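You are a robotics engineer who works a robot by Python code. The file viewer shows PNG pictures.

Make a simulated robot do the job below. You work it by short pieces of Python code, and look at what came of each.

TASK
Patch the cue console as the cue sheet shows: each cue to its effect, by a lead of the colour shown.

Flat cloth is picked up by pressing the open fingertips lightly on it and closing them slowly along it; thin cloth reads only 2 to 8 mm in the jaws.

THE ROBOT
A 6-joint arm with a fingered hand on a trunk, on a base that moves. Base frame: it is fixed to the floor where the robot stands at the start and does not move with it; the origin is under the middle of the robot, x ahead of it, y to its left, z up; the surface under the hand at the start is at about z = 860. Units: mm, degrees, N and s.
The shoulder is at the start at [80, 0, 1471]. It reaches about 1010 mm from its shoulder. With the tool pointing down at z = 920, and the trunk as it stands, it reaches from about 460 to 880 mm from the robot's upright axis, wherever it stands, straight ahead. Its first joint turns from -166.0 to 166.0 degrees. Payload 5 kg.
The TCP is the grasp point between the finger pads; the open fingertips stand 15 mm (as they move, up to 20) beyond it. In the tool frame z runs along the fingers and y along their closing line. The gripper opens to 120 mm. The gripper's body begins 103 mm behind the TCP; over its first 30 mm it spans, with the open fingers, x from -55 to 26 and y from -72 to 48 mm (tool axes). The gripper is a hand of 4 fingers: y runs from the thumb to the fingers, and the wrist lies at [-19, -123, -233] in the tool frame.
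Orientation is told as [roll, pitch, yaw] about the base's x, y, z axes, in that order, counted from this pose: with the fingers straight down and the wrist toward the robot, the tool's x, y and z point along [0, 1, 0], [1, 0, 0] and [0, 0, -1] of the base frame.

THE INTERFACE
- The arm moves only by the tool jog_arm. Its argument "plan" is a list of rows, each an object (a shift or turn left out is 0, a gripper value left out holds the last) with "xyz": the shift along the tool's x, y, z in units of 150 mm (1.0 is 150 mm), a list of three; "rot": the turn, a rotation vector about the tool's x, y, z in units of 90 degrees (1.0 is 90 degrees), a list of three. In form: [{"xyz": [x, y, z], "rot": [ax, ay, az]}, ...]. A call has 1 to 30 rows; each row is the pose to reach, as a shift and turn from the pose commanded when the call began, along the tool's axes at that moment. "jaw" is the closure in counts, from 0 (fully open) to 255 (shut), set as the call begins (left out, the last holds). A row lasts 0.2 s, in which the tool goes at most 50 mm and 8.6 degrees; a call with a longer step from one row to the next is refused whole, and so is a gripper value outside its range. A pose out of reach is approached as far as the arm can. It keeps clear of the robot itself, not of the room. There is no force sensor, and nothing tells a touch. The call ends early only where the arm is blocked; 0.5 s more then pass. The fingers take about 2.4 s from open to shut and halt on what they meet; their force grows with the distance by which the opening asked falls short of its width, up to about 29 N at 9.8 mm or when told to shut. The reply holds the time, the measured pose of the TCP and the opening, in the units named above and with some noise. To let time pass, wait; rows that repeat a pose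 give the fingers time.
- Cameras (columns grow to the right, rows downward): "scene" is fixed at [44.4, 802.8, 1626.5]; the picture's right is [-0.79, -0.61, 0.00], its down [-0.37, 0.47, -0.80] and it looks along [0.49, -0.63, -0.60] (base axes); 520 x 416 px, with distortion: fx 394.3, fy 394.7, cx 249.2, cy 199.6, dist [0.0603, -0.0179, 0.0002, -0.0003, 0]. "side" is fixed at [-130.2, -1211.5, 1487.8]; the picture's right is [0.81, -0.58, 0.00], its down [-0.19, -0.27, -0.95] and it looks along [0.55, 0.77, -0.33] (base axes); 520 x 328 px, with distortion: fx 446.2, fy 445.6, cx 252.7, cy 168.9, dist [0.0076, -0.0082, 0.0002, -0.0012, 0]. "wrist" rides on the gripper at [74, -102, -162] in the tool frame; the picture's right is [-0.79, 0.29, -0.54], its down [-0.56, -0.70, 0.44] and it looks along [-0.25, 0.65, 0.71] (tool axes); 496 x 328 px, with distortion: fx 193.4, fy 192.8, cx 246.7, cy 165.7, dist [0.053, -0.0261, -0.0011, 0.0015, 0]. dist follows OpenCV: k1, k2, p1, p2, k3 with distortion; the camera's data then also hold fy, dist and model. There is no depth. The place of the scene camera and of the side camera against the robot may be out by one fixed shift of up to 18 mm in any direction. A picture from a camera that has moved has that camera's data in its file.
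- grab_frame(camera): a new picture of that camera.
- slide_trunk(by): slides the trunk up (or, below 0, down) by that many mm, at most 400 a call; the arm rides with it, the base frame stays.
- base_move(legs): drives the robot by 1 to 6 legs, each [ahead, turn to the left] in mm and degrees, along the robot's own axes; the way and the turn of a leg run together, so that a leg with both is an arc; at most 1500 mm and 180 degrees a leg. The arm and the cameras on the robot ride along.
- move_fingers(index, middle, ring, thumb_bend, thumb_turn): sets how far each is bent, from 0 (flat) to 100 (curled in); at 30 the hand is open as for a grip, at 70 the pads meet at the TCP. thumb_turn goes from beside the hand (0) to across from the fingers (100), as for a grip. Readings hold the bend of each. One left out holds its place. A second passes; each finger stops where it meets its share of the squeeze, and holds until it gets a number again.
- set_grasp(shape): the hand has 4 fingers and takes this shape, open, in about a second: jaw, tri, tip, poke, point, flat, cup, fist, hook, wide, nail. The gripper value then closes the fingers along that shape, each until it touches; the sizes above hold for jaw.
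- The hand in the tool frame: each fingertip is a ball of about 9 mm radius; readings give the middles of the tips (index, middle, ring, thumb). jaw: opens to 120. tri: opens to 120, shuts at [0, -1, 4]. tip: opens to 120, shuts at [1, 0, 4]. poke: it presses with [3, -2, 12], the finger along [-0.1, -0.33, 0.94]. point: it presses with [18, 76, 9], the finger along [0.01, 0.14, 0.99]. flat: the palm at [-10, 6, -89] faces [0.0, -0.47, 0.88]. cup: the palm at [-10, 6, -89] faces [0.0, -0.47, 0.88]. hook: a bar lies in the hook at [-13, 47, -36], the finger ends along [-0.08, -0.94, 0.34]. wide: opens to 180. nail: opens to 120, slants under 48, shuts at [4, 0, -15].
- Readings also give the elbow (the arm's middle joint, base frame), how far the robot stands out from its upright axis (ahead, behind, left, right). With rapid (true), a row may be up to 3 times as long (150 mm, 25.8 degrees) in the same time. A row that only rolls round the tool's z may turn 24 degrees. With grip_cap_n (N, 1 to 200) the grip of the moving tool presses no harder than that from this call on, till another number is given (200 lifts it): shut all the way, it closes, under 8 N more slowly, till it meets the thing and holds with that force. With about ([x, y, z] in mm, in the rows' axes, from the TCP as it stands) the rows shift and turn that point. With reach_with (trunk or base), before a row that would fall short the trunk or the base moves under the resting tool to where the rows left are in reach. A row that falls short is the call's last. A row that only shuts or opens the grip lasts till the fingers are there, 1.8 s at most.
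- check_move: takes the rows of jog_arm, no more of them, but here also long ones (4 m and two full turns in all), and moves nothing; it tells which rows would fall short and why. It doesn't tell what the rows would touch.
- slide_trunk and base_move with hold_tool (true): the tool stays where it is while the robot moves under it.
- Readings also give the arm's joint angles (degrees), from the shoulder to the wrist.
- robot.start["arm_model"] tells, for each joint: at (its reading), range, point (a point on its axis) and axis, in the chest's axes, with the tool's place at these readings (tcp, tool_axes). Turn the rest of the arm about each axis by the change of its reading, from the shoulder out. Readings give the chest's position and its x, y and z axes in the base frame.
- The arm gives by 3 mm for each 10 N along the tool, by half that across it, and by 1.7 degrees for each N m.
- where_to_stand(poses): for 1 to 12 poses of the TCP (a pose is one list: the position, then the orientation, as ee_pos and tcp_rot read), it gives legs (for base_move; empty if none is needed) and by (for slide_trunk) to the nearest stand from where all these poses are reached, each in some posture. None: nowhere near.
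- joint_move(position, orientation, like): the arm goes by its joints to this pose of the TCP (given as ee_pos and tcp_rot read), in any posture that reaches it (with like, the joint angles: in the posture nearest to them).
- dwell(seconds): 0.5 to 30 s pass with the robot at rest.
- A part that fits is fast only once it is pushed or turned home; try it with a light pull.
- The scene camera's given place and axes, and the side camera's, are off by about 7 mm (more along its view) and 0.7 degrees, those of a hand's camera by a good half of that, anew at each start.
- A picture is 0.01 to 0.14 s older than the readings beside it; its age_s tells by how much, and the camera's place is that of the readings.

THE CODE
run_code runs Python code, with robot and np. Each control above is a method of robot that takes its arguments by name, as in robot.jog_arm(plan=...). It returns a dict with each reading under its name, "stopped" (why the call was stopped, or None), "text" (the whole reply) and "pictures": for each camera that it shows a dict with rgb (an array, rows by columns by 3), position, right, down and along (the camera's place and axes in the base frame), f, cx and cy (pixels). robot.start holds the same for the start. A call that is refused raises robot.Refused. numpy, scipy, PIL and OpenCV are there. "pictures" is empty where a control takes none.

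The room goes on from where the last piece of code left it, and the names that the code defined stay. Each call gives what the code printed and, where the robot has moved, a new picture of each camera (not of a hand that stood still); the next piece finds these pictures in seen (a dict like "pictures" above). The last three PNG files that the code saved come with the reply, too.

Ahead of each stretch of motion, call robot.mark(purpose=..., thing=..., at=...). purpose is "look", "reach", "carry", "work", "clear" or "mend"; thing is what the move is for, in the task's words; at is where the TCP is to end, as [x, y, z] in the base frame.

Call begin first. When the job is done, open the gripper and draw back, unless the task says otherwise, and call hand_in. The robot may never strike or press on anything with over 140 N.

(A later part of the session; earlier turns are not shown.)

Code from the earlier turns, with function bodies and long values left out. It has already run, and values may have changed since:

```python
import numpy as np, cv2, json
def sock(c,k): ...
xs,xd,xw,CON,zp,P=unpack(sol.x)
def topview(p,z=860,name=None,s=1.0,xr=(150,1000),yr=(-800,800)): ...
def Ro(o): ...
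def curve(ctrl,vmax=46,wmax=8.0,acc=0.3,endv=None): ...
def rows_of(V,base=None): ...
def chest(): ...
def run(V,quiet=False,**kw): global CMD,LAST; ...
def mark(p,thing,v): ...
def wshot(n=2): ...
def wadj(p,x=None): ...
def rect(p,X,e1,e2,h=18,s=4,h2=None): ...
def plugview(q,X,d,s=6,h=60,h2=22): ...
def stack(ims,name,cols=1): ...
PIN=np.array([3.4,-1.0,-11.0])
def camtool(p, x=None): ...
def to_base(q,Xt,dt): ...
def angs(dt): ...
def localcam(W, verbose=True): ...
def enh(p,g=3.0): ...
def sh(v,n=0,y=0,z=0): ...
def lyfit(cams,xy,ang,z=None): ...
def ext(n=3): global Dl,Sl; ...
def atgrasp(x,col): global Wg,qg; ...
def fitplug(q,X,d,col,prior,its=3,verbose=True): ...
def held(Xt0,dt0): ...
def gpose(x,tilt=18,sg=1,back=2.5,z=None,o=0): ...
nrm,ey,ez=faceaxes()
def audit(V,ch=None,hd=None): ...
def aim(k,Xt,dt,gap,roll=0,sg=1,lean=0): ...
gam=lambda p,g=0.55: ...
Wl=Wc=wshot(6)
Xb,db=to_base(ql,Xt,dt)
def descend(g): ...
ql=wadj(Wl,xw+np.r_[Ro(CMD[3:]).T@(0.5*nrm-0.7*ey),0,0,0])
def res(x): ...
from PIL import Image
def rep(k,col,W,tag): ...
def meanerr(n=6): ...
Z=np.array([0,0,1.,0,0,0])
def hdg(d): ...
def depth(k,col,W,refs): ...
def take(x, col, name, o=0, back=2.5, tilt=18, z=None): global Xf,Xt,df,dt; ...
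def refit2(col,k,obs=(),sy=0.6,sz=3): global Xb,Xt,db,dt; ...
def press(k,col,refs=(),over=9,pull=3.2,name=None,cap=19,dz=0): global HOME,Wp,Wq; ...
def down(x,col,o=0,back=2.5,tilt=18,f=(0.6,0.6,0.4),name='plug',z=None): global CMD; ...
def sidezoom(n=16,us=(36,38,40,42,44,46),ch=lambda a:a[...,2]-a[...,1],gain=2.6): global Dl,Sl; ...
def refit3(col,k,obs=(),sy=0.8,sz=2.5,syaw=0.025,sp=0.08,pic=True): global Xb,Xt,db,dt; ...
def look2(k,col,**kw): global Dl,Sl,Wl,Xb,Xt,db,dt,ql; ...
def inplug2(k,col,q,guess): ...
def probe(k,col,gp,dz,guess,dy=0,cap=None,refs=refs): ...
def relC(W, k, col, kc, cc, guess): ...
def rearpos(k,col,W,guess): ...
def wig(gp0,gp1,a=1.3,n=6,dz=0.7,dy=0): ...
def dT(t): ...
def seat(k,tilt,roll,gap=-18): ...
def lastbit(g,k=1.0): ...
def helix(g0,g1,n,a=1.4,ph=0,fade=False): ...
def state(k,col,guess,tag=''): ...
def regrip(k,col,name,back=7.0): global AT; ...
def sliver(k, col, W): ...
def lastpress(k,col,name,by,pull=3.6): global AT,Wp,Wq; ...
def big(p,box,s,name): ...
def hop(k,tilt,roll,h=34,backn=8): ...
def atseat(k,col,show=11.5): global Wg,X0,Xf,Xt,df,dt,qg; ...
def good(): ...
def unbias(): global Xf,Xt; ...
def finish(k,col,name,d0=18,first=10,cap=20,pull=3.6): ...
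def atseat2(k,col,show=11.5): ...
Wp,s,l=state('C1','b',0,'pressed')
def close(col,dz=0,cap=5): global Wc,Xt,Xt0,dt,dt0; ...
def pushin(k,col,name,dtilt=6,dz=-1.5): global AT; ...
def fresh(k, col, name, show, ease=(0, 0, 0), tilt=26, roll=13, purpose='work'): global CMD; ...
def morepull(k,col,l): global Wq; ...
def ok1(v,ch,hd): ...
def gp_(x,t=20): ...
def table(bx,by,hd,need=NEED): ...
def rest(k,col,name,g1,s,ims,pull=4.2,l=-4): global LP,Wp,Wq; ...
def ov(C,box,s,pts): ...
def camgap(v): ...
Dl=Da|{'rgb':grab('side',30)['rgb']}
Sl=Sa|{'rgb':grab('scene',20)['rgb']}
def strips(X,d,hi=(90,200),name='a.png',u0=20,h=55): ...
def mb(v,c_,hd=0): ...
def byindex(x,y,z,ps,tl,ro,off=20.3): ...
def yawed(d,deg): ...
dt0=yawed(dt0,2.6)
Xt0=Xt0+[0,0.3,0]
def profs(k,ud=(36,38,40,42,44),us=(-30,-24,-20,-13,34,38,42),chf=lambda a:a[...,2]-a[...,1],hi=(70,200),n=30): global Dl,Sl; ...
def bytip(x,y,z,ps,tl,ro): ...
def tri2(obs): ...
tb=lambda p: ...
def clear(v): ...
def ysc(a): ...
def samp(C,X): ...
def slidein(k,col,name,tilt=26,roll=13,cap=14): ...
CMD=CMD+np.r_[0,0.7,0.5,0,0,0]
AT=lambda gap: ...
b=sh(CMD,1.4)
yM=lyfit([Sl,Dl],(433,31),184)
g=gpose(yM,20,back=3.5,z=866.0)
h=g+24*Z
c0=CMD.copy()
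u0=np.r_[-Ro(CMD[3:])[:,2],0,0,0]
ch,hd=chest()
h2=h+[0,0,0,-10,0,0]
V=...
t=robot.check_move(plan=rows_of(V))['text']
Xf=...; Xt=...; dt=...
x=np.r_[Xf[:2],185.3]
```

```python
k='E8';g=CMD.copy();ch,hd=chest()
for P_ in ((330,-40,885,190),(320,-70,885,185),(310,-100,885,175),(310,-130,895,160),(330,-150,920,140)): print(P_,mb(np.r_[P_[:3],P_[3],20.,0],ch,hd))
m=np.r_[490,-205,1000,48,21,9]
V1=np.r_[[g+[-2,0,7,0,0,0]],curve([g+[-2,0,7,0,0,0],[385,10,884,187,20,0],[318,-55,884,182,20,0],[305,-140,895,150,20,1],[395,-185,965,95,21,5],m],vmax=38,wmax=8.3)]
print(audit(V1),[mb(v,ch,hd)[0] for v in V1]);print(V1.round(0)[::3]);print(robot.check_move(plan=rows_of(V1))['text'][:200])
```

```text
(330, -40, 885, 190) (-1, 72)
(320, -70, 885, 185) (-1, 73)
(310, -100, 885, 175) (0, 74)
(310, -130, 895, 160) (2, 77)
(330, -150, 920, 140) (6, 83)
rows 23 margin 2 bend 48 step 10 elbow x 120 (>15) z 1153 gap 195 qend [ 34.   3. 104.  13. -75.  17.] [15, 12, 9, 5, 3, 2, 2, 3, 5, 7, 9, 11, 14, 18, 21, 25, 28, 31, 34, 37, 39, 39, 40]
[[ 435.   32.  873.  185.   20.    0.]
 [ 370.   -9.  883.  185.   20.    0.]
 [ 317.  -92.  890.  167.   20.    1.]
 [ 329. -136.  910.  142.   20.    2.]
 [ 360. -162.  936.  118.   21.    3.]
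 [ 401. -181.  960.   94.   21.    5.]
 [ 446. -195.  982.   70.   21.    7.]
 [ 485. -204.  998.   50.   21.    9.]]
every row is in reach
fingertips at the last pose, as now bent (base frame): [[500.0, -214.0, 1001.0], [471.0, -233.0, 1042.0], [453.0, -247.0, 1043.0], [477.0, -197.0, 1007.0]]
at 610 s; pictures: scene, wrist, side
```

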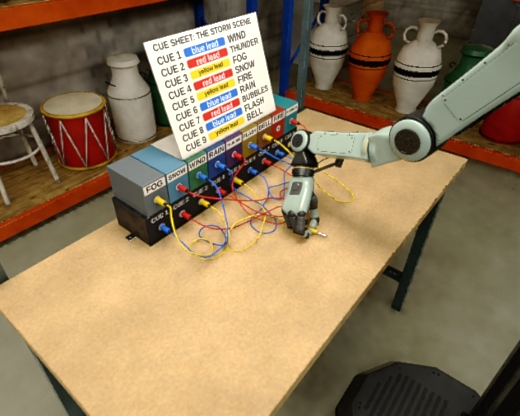

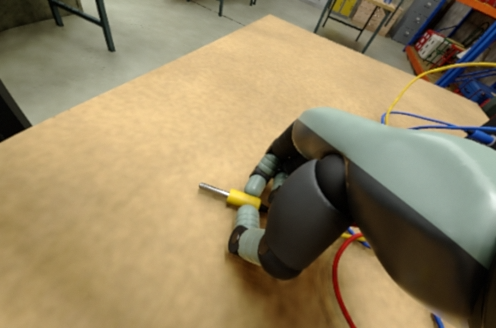

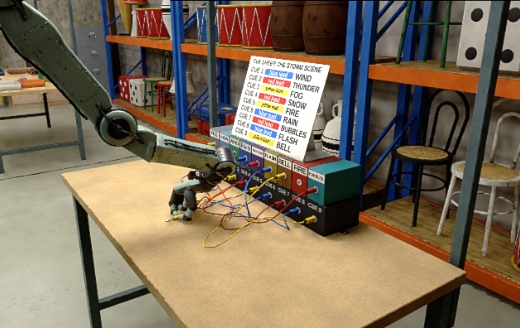

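```python
mark('carry','yellow plug into FIRE',aim(k,Xt,dt,15,15));r=run(V1,grip_cap_n=10)
W=wshot(3);ext(10);X1,d1=fitplug(camtool(W),Xt,dt,'y',held(Xt0,dt0));print(X1,angs(d1))
plugview(camtool(W),X1,d1,s=7,h=65,h2=30).save('c.png');big(gam(Sl,0.8),(140,130,380,280),6,'a.png');big(gam(Dl,0.8),(155,140,320,255),8,'b.png')
```

```text
t 614.6 stop None pose [ 491.5 -205.3  999.6   48.    21.2    8.7] err [ 1.5 -0.3 -0.4  0.   0.2 -0.3] w 7.1 tips [4.9, 11.3, -14.3] [2.7, -17.2, -16.9] chz 1558.3
 fit cost 2.7 pin n=10 rms 0.04 body n=3 w 14.5 tip 46.0 front 15.6 rear -17.0
[  8.99  -5.6  -10.69] [19.82  0.49]
at 616 s; pictures: scene, wrist, side, c.png, a.png, b.png
```

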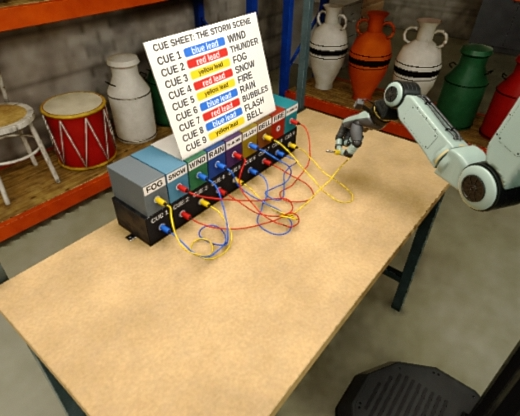

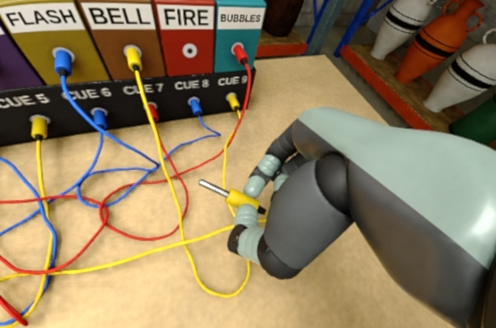

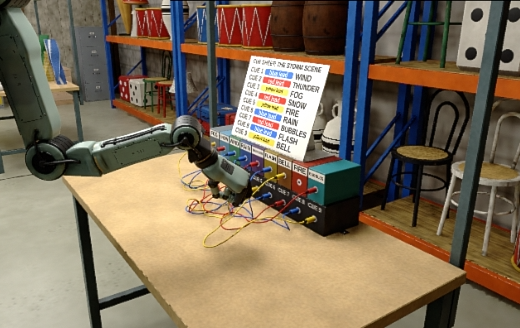

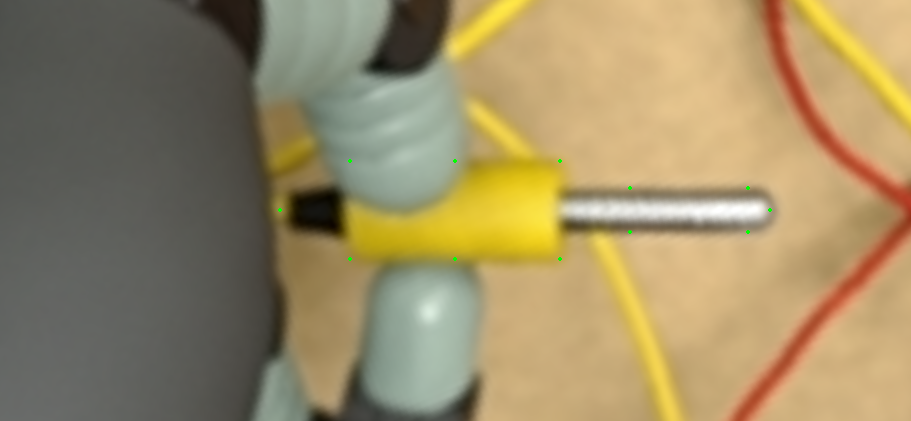

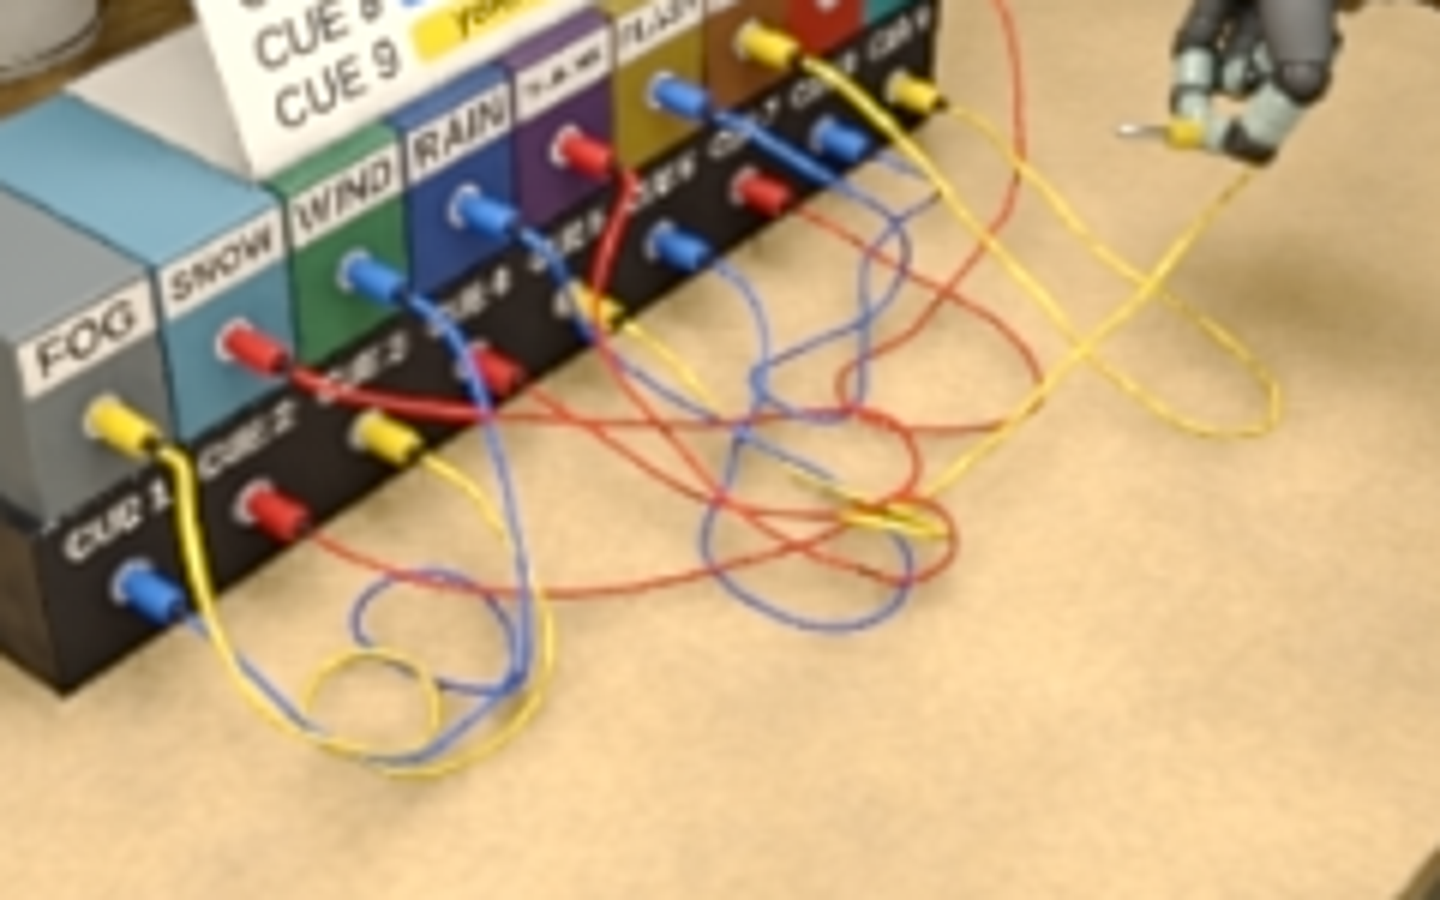

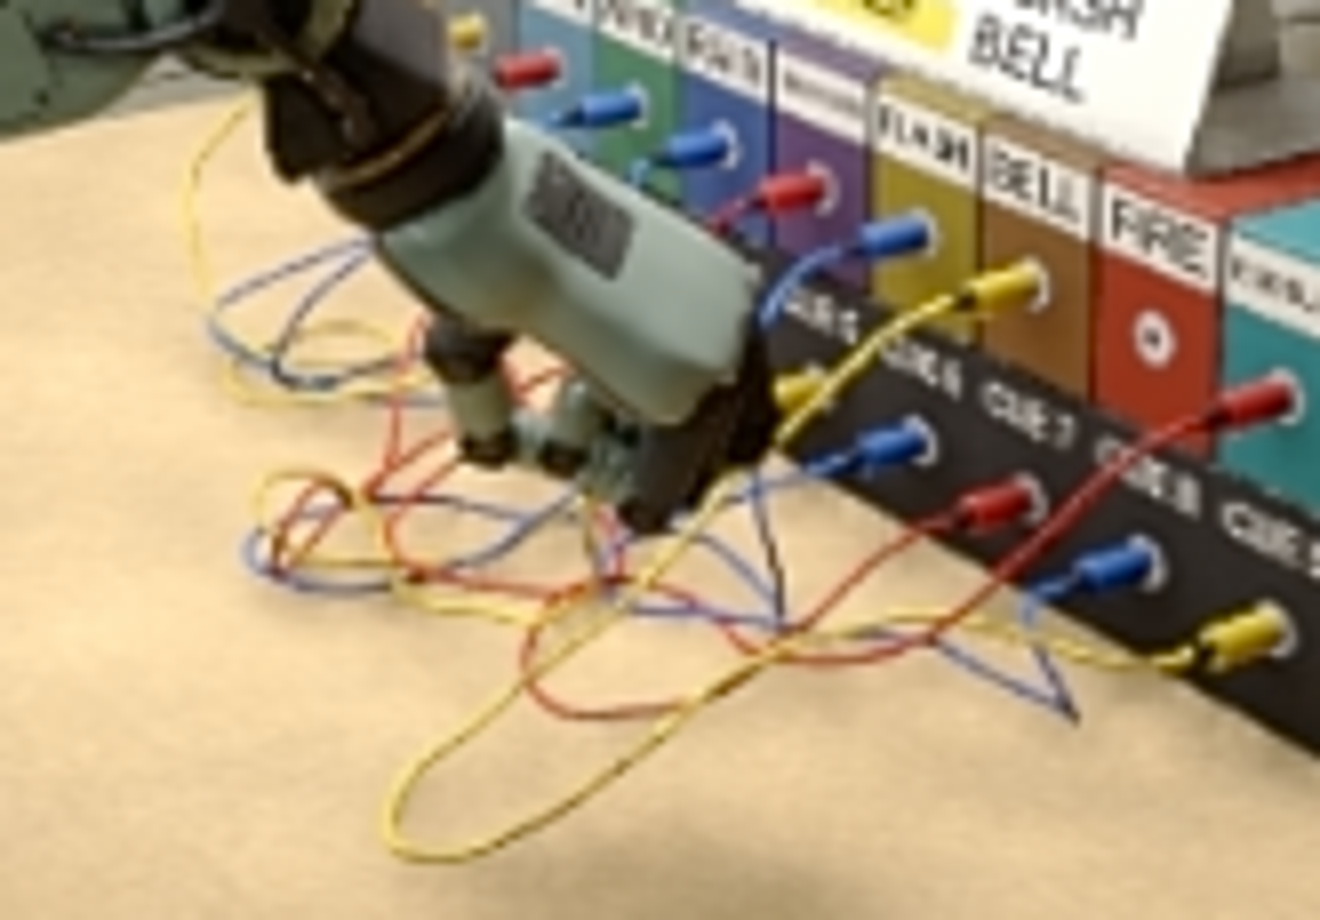

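```python
Xt=np.array([8.6,-4.3,-9.5]);dt=yawed(dt0,1.5);pi=aim(k,Xt,dt,15,15)
V=curve([CMD,np.r_[560,-215,1008,18,21,13],sh(pi,-55,0,4),sh(pi,-22,0,1),pi],vmax=36);print(audit(V),min(camgap(v) for v in V))
run(V);look2(k,'y',syaw=0.05);profs(k,chf=lambda a:a[...,0]-a[...,1],hi=(140,200))
```

```text
rows 10 margin 35 bend 68 step 10 elbow x 135 (>15) z 1155 gap 63 qend [ 15.  29.  68. -19. -76.  87.] 86.3598285876659
t 618.8 stop None pose [ 672.3 -219.8  993.6   -2.1   19.5   14.9] err [ 0.3 -2.1 -4.1  0.3 -0.1 -0.1] w 5.7 tips [4.9, 11.3, -14.3] [3.0, -16.1, -16.8] chz 1559.6
 sockets ['E8'] shift [-0.4   0.66 -0.34 -0.01 -0.01  0.  ] cost 0.4
 fit cost 3.5 pin n=10 rms 0.07 body n=2 w 15.4 tip 46.3 front 15.6 rear -17.7
 ym -3.3 in hand [ 8.08 -3.78 -6.31] [14.42 -1.53] tip rel socket [-14.13  -2.25  -1.72] yaw,pitch [-0.74  5.24]
 hand err [ 0.5 -2.  -2.6]
e2 [ 0.06 -0.49 -0.87]
e2 [-0.09 -0.56  0.82]
[-8 -7 -6 -5 -4 -3 -2 -1  0  1  2  3  4  5  6  7  8]
36 [15 15 15 15 15 15 16 17 16 15 14 13 12 12 12 12 12] [ 7  7  7  7  8  9  9  9 10 10 10 10 11 12 13 13 14]
38 [15 15 15 14 13 13 13 14 14 14 13 13 12 12 11 11 11] [ 9 10 10 10 11 11 11 12 13 14 15 17 17 18 18 19 19]
40 [13 13 12 12 12 12 12 13 13 13 13 13 13 14 15 17 18] [12 12 13 14 15 17 18 19 20 21 22 24 24 26 28 30 30]
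42 [12 12 12 12 12 12 13 14 15 16 18 20 22 23 26 28 29] [18 19 21 21 23 24 25 27 29 31 33 35 37 38 40 41 42]
44 [12 12 13 14 17 20 23 24 25 26 27 29 32 35 37 39 41] [26 27 28 29 31 33 35 37 39 41 43 44 47 49 52 54 57]
ring [57.9 -1.6]
[-8 -7 -6 -5 -4 -3 -2 -1  0  1  2  3  4  5  6  7  8]
-30 [141 139 137 135 131 129 128 132 138 145 150 155 159 163 164 155 142] [33 33 33 33 33 33 33 33 33 33 33 33 32 32 31 30 29]
-24 [154 148 134 121 104  86  73  69  73  87 110 133 147 149 143 133 116] [30 30 29 29 29 28 27 27 26 26 26 26 26 24 24 23 20]
-20 [119 129 132 122  94  66  42  27  24  36  54  72  83  87  89  84  77] [25 25 25 25 24 23 23 22 21 21 21 20 19 18 17 15 13]
-13 [49 59 62 59 55 53 51 49 50 53 54 57 58 55 52 52 56] [21 22 23 23 23 23 22 21 20 19 18 17 16 14 13 10  7]
34 [ 51  52  51  52  52  55  62  75  89 104 116 126 126 120 105  87  73] [ 48  43  39  36  34  31  28  26  23  20  17  14  11   7   2  -4 -11]
38 [ 43  42  42  41  41  44  49  57  69  84  97 105 107  99  86  69  54] [76 72 69 66 63 59 54 49 44 38 34 31 27 23 18 12  7]
42 [43 42 41 40 38 38 40 46 55 64 74 82 86 83 74 63 54] [89 88 86 83 80 77 71 66 61 56 53 49 45 42 39 37 35]
ring [60.4 -1. ]
at 619 s; pictures: scene, wrist, side, b.png, a.png
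```

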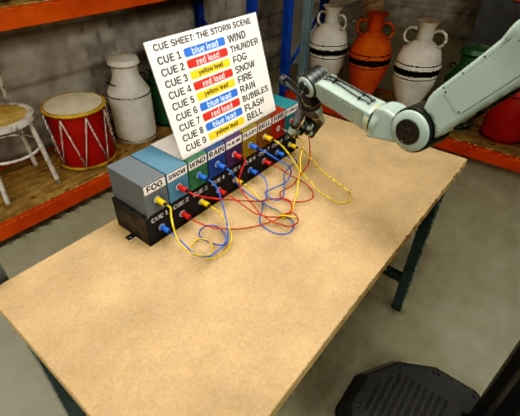

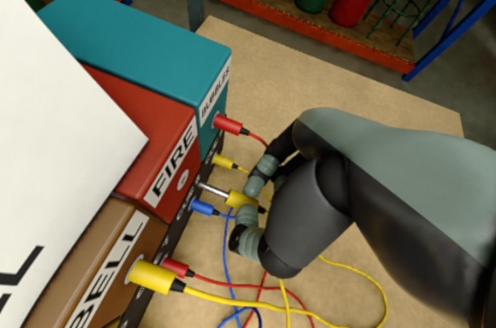

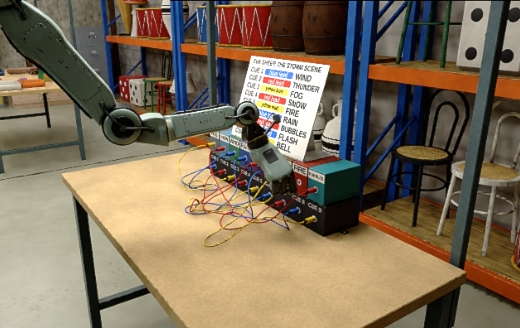

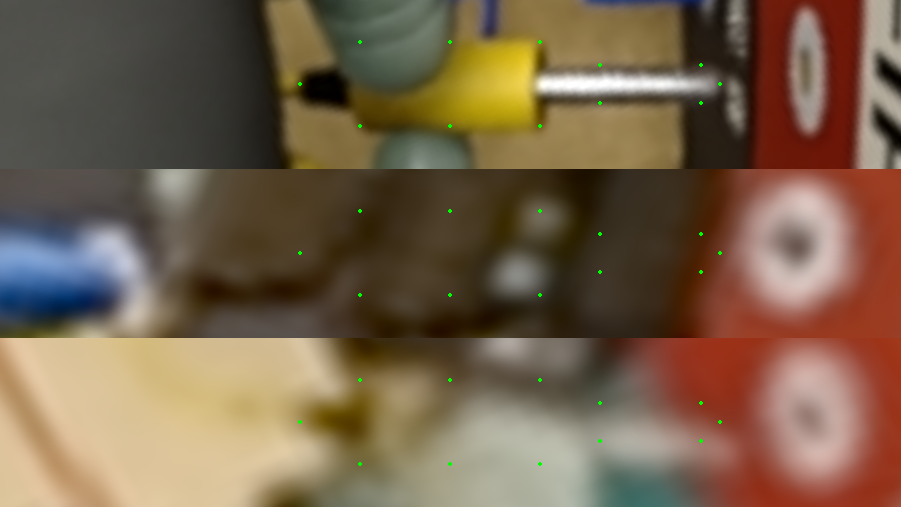

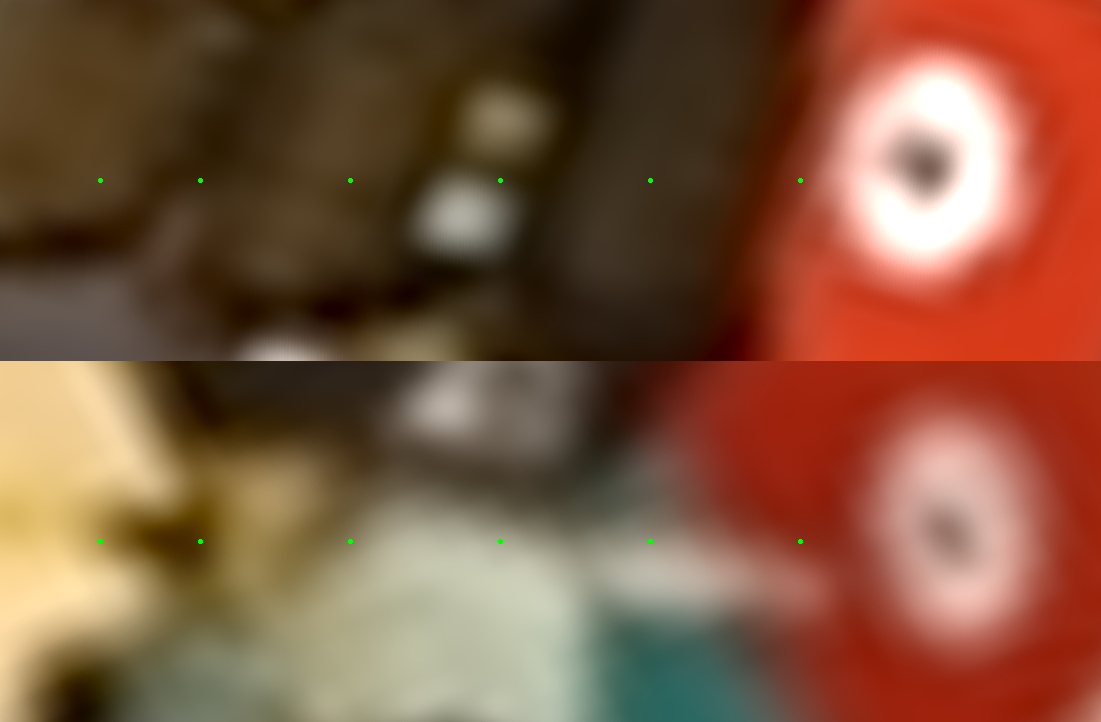

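```python
refit3('y',k,[(Sl,40,3.2,0.5),(Sl,-21,-0.5,0.5)],sp=0.2,sz=3.5,syaw=0.06,pic=True);strips(Xb,db,(140,200))
v=aim(k,Xt,dt,-4.5,15);print(v,camgap(v),audit([v]),camgap(aim(k,Xt,dt,-21.3,15)))
```

```text
fit cost 2.7 pin n=10 rms 0.09 body n=3 w 15.3 tip 45.8 front 15.6 rear -18.1
 ym -3.3 in hand [ 8.44 -4.37 -7.27] [ 9.61 -4.39] tip rel socket [-14.69  -0.73   3.6 ] yaw,pitch [ 0.81 10.61]
e2 [ 0.15 -0.54 -0.83]
e2 [-0.15 -0.58  0.8 ]
[ 691.11 -218.66 1000.85   -5.68    8.46   14.56] 28.762038141865105 rows 1 margin 34 bend 50 step 0 elbow x 366 (>15) z 1276 gap 36 qend [ 14.  41.  50. -22. -81.  87.] 11.965384539180604
at 619 s; pictures: b.png, a.png
```

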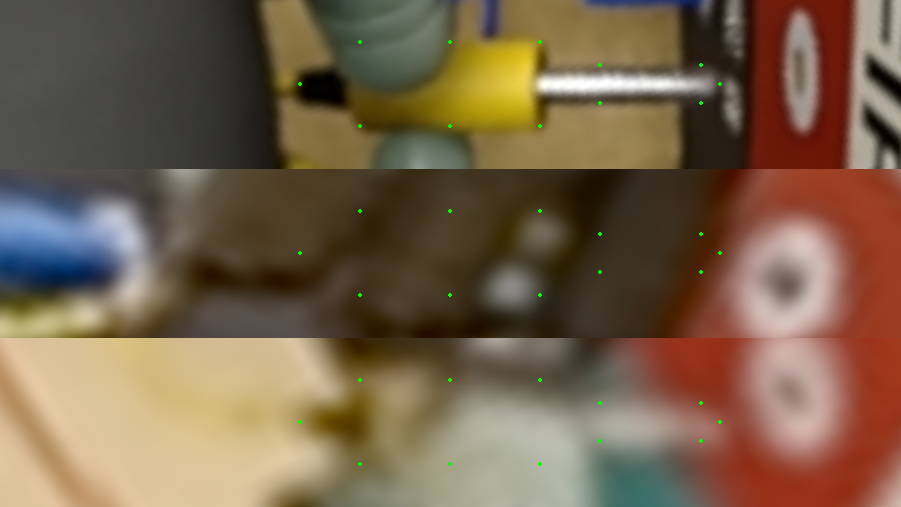

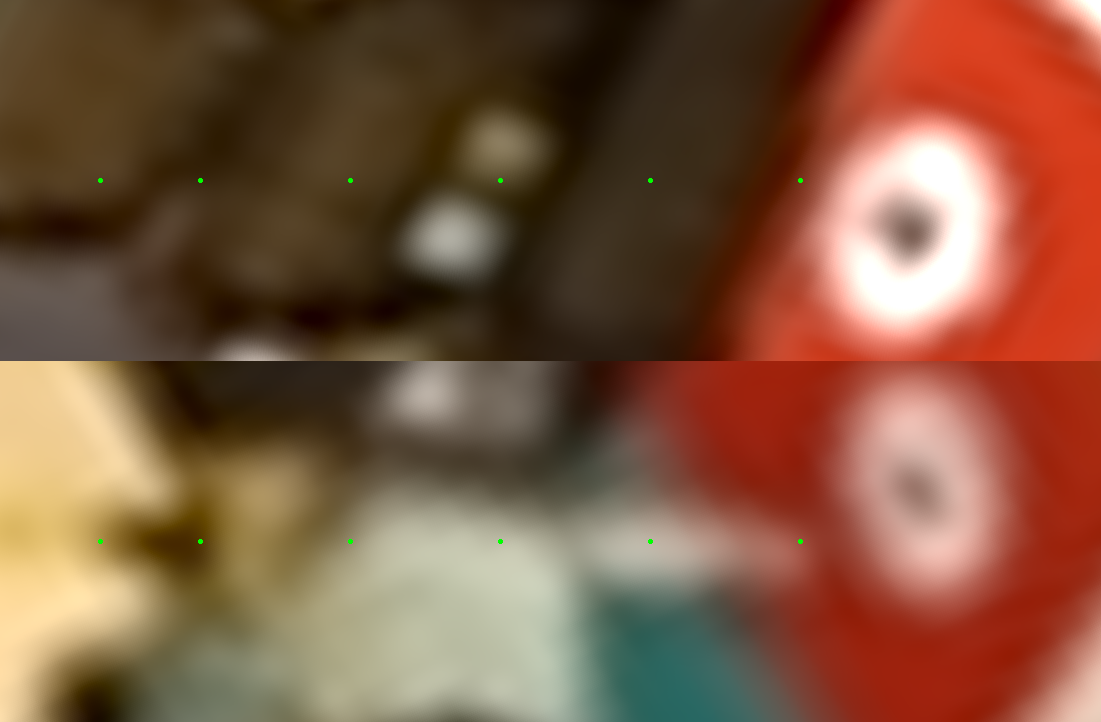

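```python
he=to_base(ql,PIN,nrm)[0]-CMD[:3];CMD=CMD+np.r_[he*0.7,0,0,0]
t_=aim(k,Xt,dt,7,15);run([CMD+(t_-CMD)*f for f in (0.35,0.72,1)])
Xt0,dt0=Xt.copy(),dt.copy();Xt0[2]-=0.7
look2(k,'y',syaw=0.04,sp=0.04,sz=1.5);profs(k,chf=lambda a:a[...,0]-a[...,1],hi=(140,200),us=(-24,-20,30,34,38,42))
```

```text
t 620.0 stop None pose [ 679.5 -215.9 1000.6   -5.5    8.8   14.4] err [-0.1  2.5 -0.3  0.2  0.3 -0.2] w 5.7 tips [6.0, 11.0, -14.5] [3.2, -17.9, -16.2] chz 1559.6
 no sockets seen
 fit cost 1.3 pin n=9 rms 0.11 body n=3 w 14.3 tip 45.5 front 15.7 rear -17.8
 ym -4.3 in hand [ 8.68 -4.23 -7.52] [ 9.34 -4.05] tip rel socket [-7.25  0.21  0.  ] yaw,pitch [-0.16  0.51]
 hand err [-0.4  0.5 -0.7]
e2 [-0.   -0.44 -0.9 ]
e2 [-0.02 -0.53  0.85]
[-8 -7 -6 -5 -4 -3 -2 -1  0  1  2  3  4  5  6  7  8]
36 [23 24 25 26 27 27 27 27 26 26 25 25 22 20 17 15 13] [5 5 6 6 6 6 6 6 7 7 7 7 7 7 7 7 7]
38 [22 23 23 23 23 23 22 22 22 22 22 22 21 19 17 14 12] [6 6 6 6 6 7 7 7 7 7 7 7 7 7 7 7 7]
40 [20 20 20 20 20 20 20 20 20 20 20 19 18 16 14 12 11] [6 7 7 7 7 7 7 7 7 8 8 8 8 7 7 7 7]
42 [19 19 18 18 18 18 18 17 17 17 16 15 13 12 11 10  9] [7 7 7 7 7 7 7 8 8 8 8 8 8 7 7 7 7]
44 [18 17 16 16 15 15 15 15 15 14 13 12 12 12 11 10  8] [7 7 7 7 7 7 7 8 8 8 8 8 8 8 8 8 9]
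ring [52.4  0.1]
[-8 -7 -6 -5 -4 -3 -2 -1  0  1  2  3  4  5  6  7  8]
-24 [ 60  69  76  85  90  99 106 111 110 105 104 101 107 114 119 113  99] [19 20 21 22 22 22 23 23 23 23 23 22 21 21 19 17 15]
-20 [17 19 20 21 23 25 27 28 26 27 28 32 38 45 51 54 57] [13 14 15 16 16 17 17 17 17 17 16 15 15 13 12 10  8]
30 [ 39  36  33  31  29  29  30  33  40  49  58  69  82  91 101 109 117] [65 60 56 50 45 40 36 31 27 23 22 21 21 20 20 20 19]
34 [42 41 40 39 37 37 37 38 41 44 47 48 49 50 53 58 62] [80 77 73 68 63 59 54 50 46 44 43 43 43 44 45 45 45]
38 [41 40 39 38 37 35 34 32 31 32 34 35 35 35 34 35 36] [86 82 78 75 71 66 62 58 56 55 54 55 57 60 62 63 66]
42 [42 43 45 46 47 46 43 42 40 41 43 46 48 49 48 44 41] [78 75 71 68 62 58 55 52 50 50 51 53 55 58 62 66 70]
ring [52.1  0. ]
at 620 s; pictures: scene, wrist, side, b.png, a.png
```

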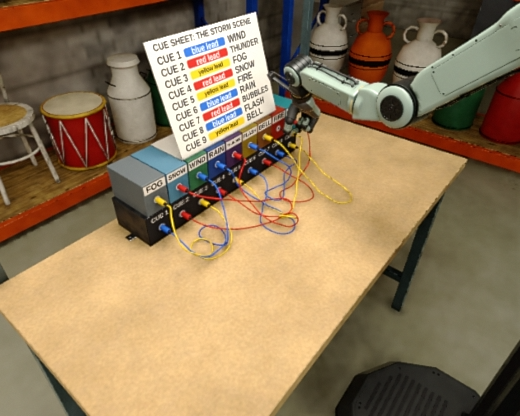

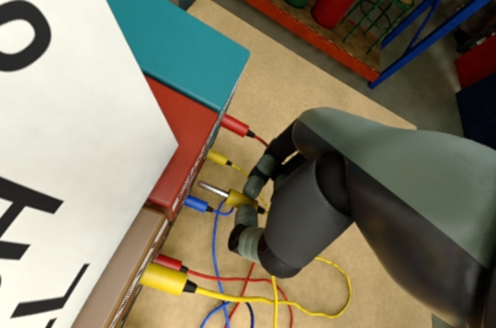

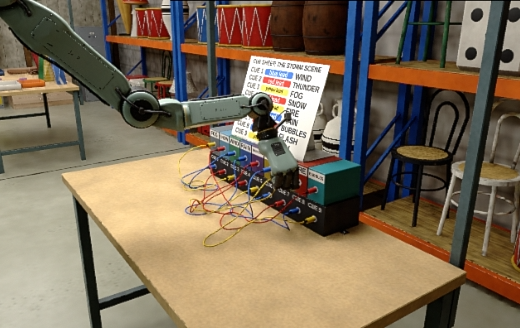

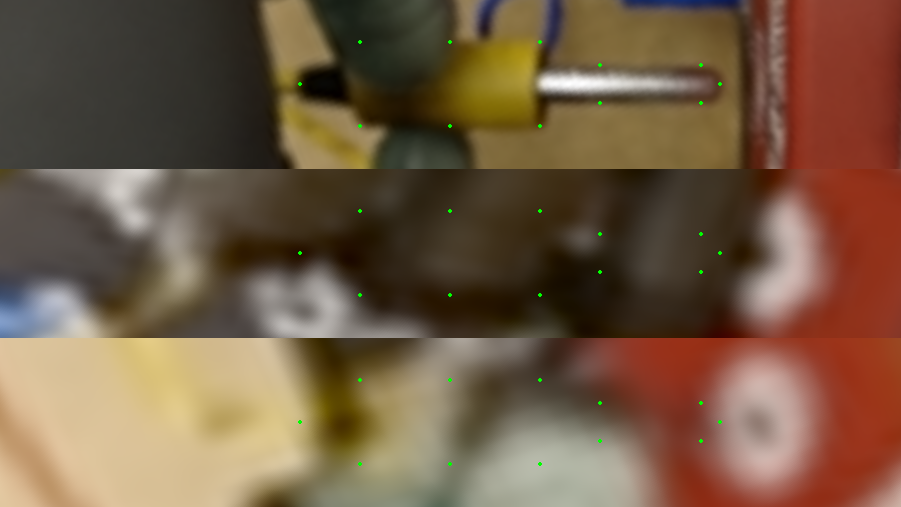

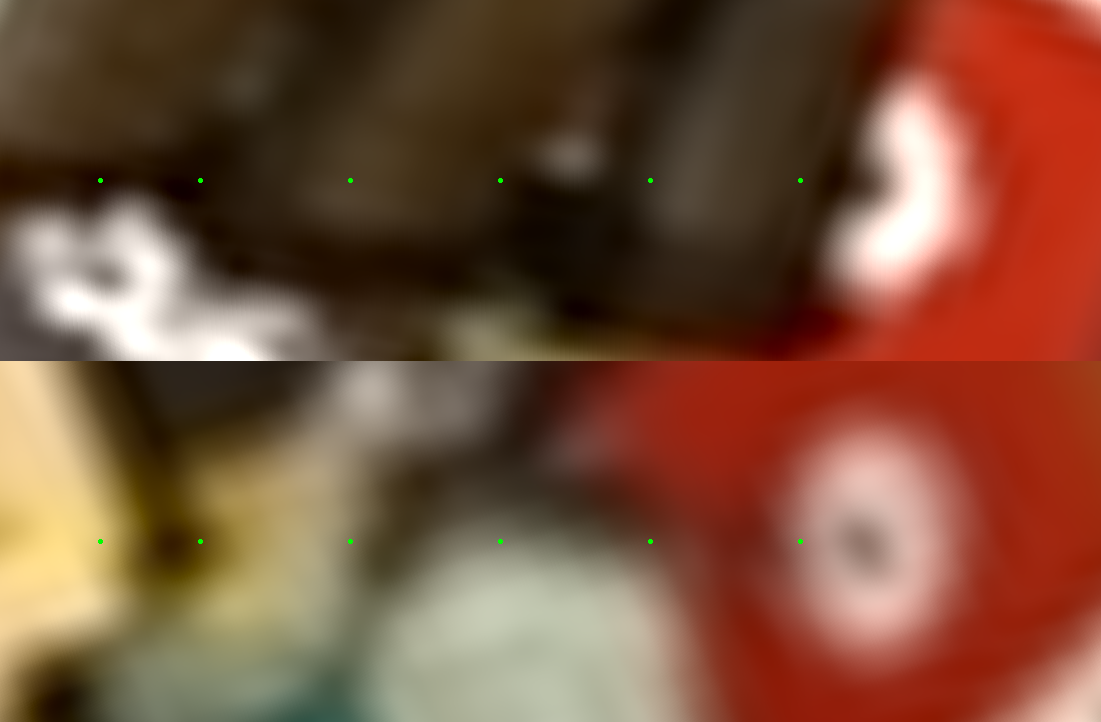

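```python
CMD=CMD+np.r_[-0.3,0.8,-0.5,0,0,0]
X8,d8=Xt.copy(),dt.copy();AT=lambda gap:sh(aim(k,X8,d8,gap,15),0,0,-0.3)
mark('carry','yellow plug into FIRE',AT(-5));run([AT(g_) for g_ in (4,1.5,-0.5,-2.5,-5)]);We=wshot(3);rep(k,'y',We,'entered')
q=wadj(We);X,d=to_base(q,Xt,dt);ext(10)
stack([plugview(q,X,d,s=6,h=75,h2=14),plugview(gam(Dl,0.6),X,d,s=6,h=75,h2=14),plugview(gam(Sl,0.7),X,d,s=6,h=75,h2=14)],'a.png');print(camgap(CMD))
```

```text
t 621.4 stop None pose [ 690.9 -217.2 1000.8   -4.9    8.4   14.8] err [-0.6  1.3  0.4  0.4  0.1  0.2] w 5.7 tips [6.0, 11.0, -14.5] [3.4, -16.6, -15.8] chz 1559.6
  entered slip 0.1 side [-0.1 -0.2  0.1] pin [-0.1  0.2  0.3] showing 20.1 (hc -4) abs 3.0 load [-0.2  1.   1.4] w 5.7
27.984082021882386
at 621 s; pictures: scene, wrist, side, a.png
```

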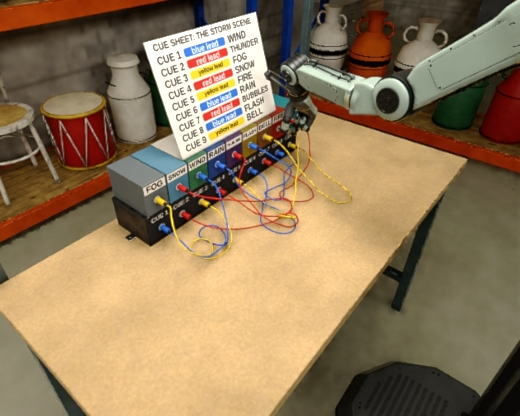

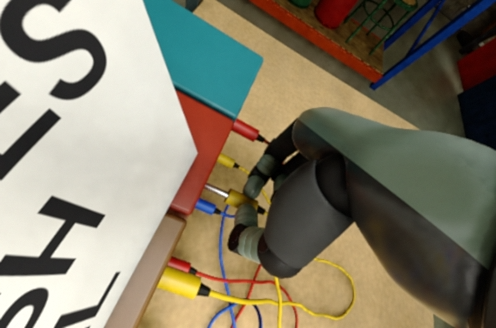

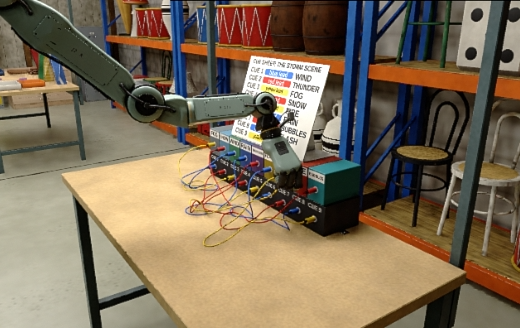

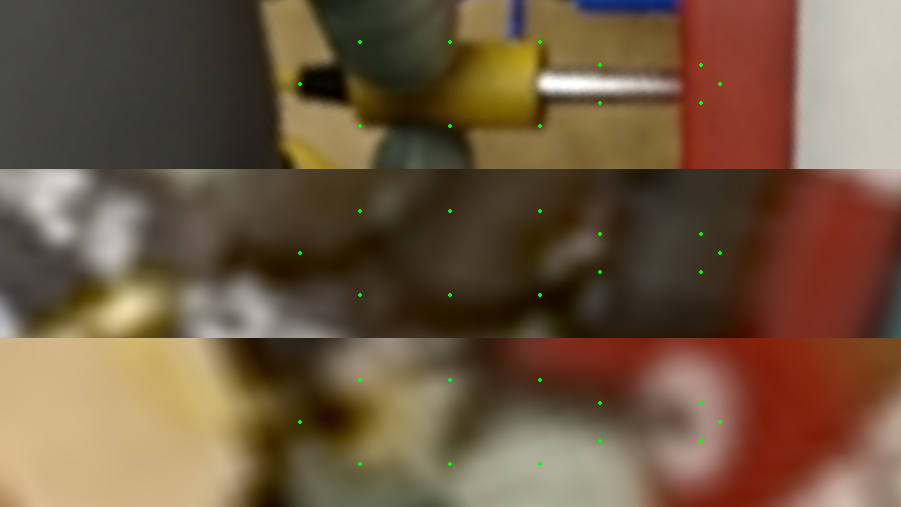

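```python
CMD=CMD+np.r_[0,0.7,0.5,0,0,0]
AT0=AT;AT=lambda gap:AT0(gap)+np.r_[0,0,0,0,11*np.clip((-gap-10)/11,0,1),0]
print([round(camgap(AT(g_))) for g_ in (-8,-12,-16,-19,-21.3)])
print(slidein(k,'y','yellow plug in FIRE',tilt=26,roll=14,cap=10))
```

```text
[25, 28, 37, 43, 48]
  slid in showing 12.2 (front says 12.2) load [-0.1  0.6  2.2] [0.1 0.5 1.1] in tool [ 3.6 -2.9 -6.4] w 5.9
 no sockets seen
 fit cost 1.3 pin n=1 rms 0.30 body n=1 w 16.1 tip nan front 15.7 rear -18.0
 off [1.9 1.6 0. ] hdg -1.1 in tool [ 7.18 -3.28 -8.22] [25.8   0.39] he [ 0.9 -0.   2.6]
 unbiased [ 6.16 -3.29 -8.71]
t 626.7 stop None pose [ 706.7 -215.   995.    -0.8   25.9   13.8] err [ 0.8 -0.6  1.7  0.3 -0.1 -0.2] w 8.9 tips [4.8, 11.6, -15.7] [2.6, -15.9, -16.6] chz 1557.4
 fix [ 0.   1.8 -3.2] depth 18.5 rows 2 margin 49 bend 57 step 2 elbow x 326 (>15) z 1236 gap 12 qend [ 14.  34.  57. -21. -65.  94.]
  half showing 9.6 (front says 8.4) load [-5.3 -1.5  1.8] [-5.7 -1.4  0.2] in tool [  6.5  -1.2 -13.8] w 8.8
  on showing 5.4 (front says 4.7) load [-4.5 -1.   1.4] [-4.1 -0.9  0.3] in tool [  6.7  -0.6 -14.3] w 8.8
  pressed showing -0.3 (front says 0.4) load [-5.8 -1.5  0.1] [-6.3 -0.3  0.5] in tool [  6.7  -2.9 -15.1] w 9.1
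  pulled showing -1.1 (front says 0.2) load [ 2.8 -1.1  0.2] [ 2.6 -0.3  1.3] in tool [  8.8  -2.3 -14.2] w 8.4
True
at 632 s; pictures: scene, wrist, side, b.png, a.png
```

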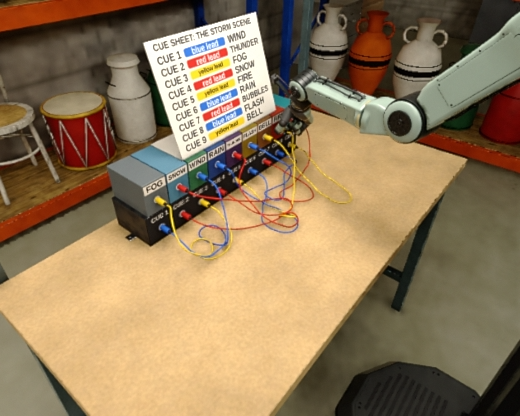

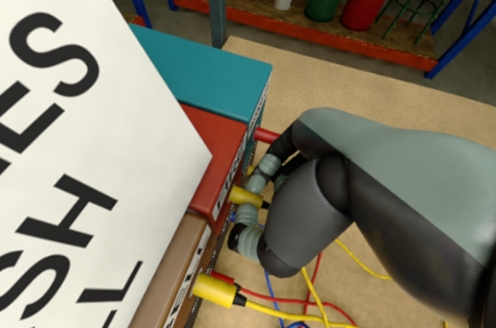

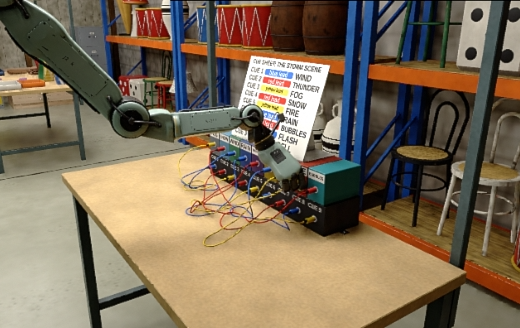

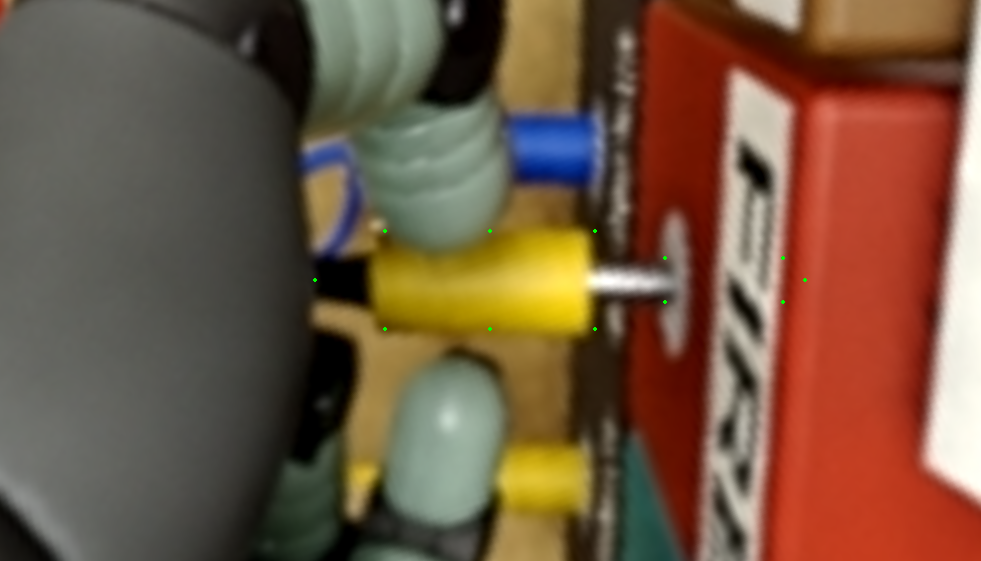

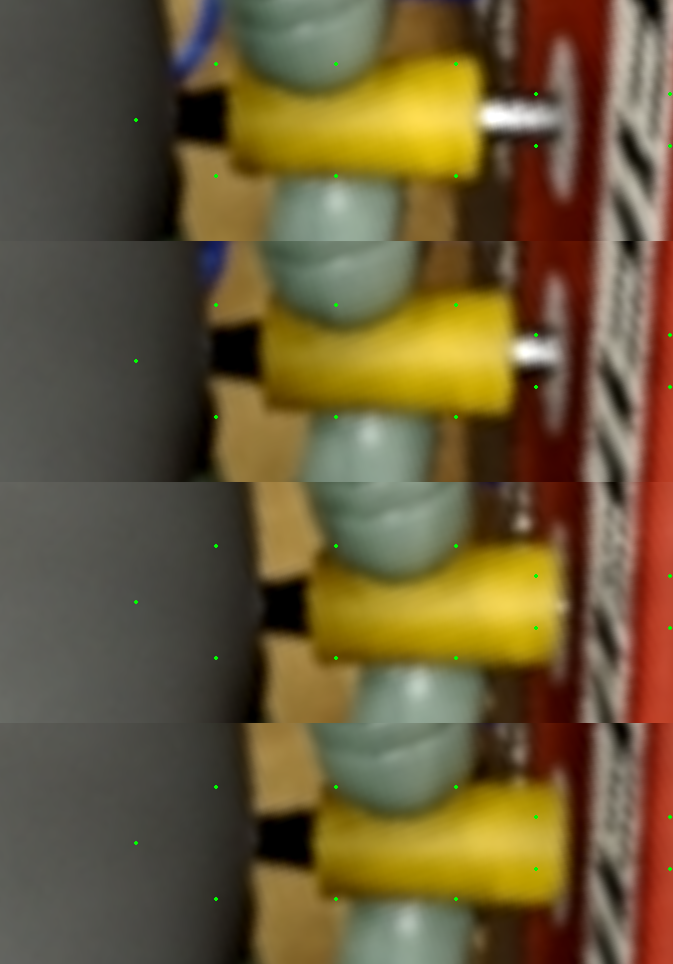

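```python
W=wshot(10);ims=[]
for w_ in (Wp,W):
    q=wadj(w_);X=sock(CON,k)-8*nrm;e2=np.cross(X-q['position'],nrm);e2/=np.linalg.norm(e2);a,_=rect(q,X,nrm,e2,22,18,15);ims.append(Image.fromarray(np.clip(a*1.15,0,255).astype(np.uint8)));print((sock(CON,k)-q['position'])@nrm)
stack(ims,'a.png',2)
```

```text
19.405802255225204
21.393132282056538
at 632 s; pictures: a.png
```

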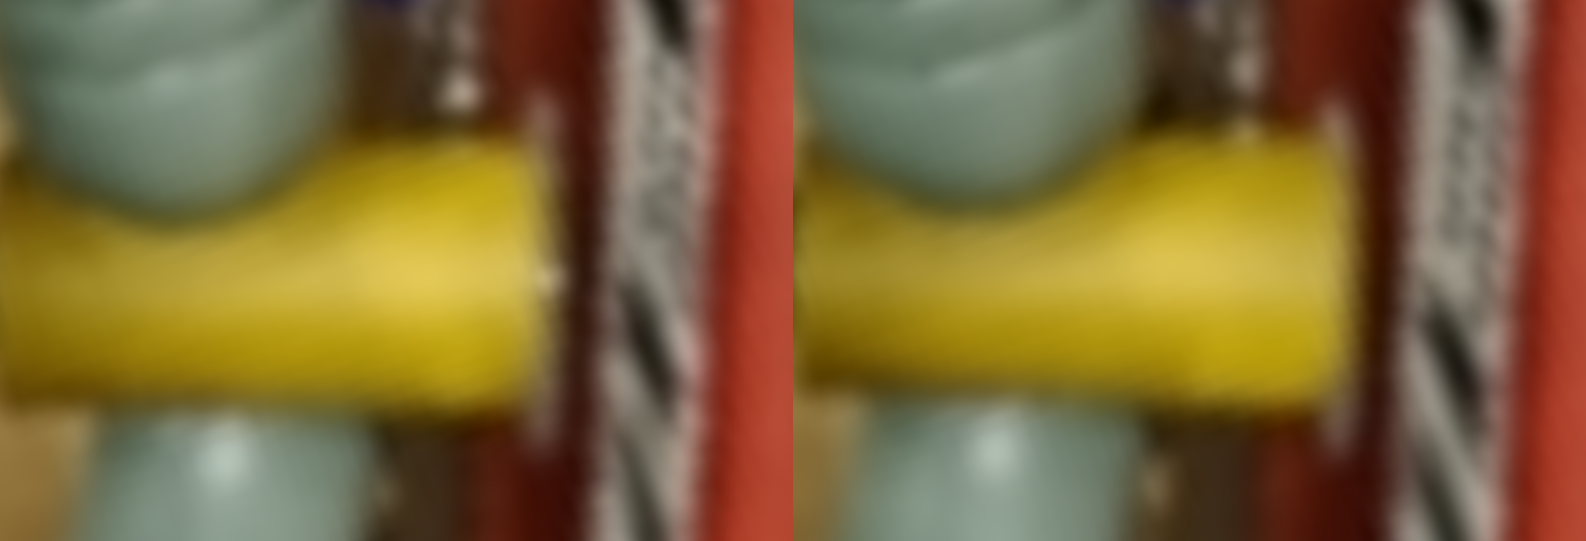

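```python
b=sh(CMD,2.4);e=np.r_[470,-60,1075,52,22,0];mark('clear','yellow plug in FIRE',e);r=run([b,b,b,b],jaw=196)
if r['gripper_width']<20: r=run([b],jaw=190)
c0=CMD.copy();u0=np.r_[-Ro(CMD[3:])[:,2],0,0,0]
V=curve([c0,sh(c0+u0*24,-3),sh(c0+u0*58,-40),[560,-150,1075,25,24,6],e],vmax=42);print(audit(V),min(camgap(v) for v in V))
t=robot.check_move(plan=rows_of(V))['text'];print(t[:80])
if 'every row' in t and r['gripper_width']>20:
    run(V);W=wshot(12);ext(20);qw,o=localcam(W)
    big(gam(W,0.8),(0,0,496,328),3,'a.png');big(gam(Sl,0.8),(95,0,385,275),5,'b.png');big(gam(Dl,0.8),(165,45,375,260),7,'c.png')
```

```text
t 633.0 stop None pose [ 719.4 -214.6  994.6   -0.8   25.9   13.8] err [ 0.3  0.   1.3  0.3 -0.1 -0.2] w 29.8 tips [3.9, 24.3, -15.3] [2.7, -24.4, -15.3] chz 1557.9
rows 11 margin 20 bend 63 step 12 elbow x 54 (>15) z 1149 gap 24 qend [ 13.  -9. 127.   1. -75.  32.] 71.98345576733186
every row is in reach
fingertips at the last pose, as now bent (base frame): [[4
t 635.6 stop None pose [ 469.2  -59.  1077.7   51.8   21.8   -0.2] err [-0.8  1.   2.7 -0.2 -0.2 -0.2] w 28.2 tips [4.2, 23.1, -13.9] [3.7, -23.5, -17.3] chz 1557.9
 no sockets seen
at 636 s; pictures: scene, wrist, side, a.png, b.png, c.png
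```

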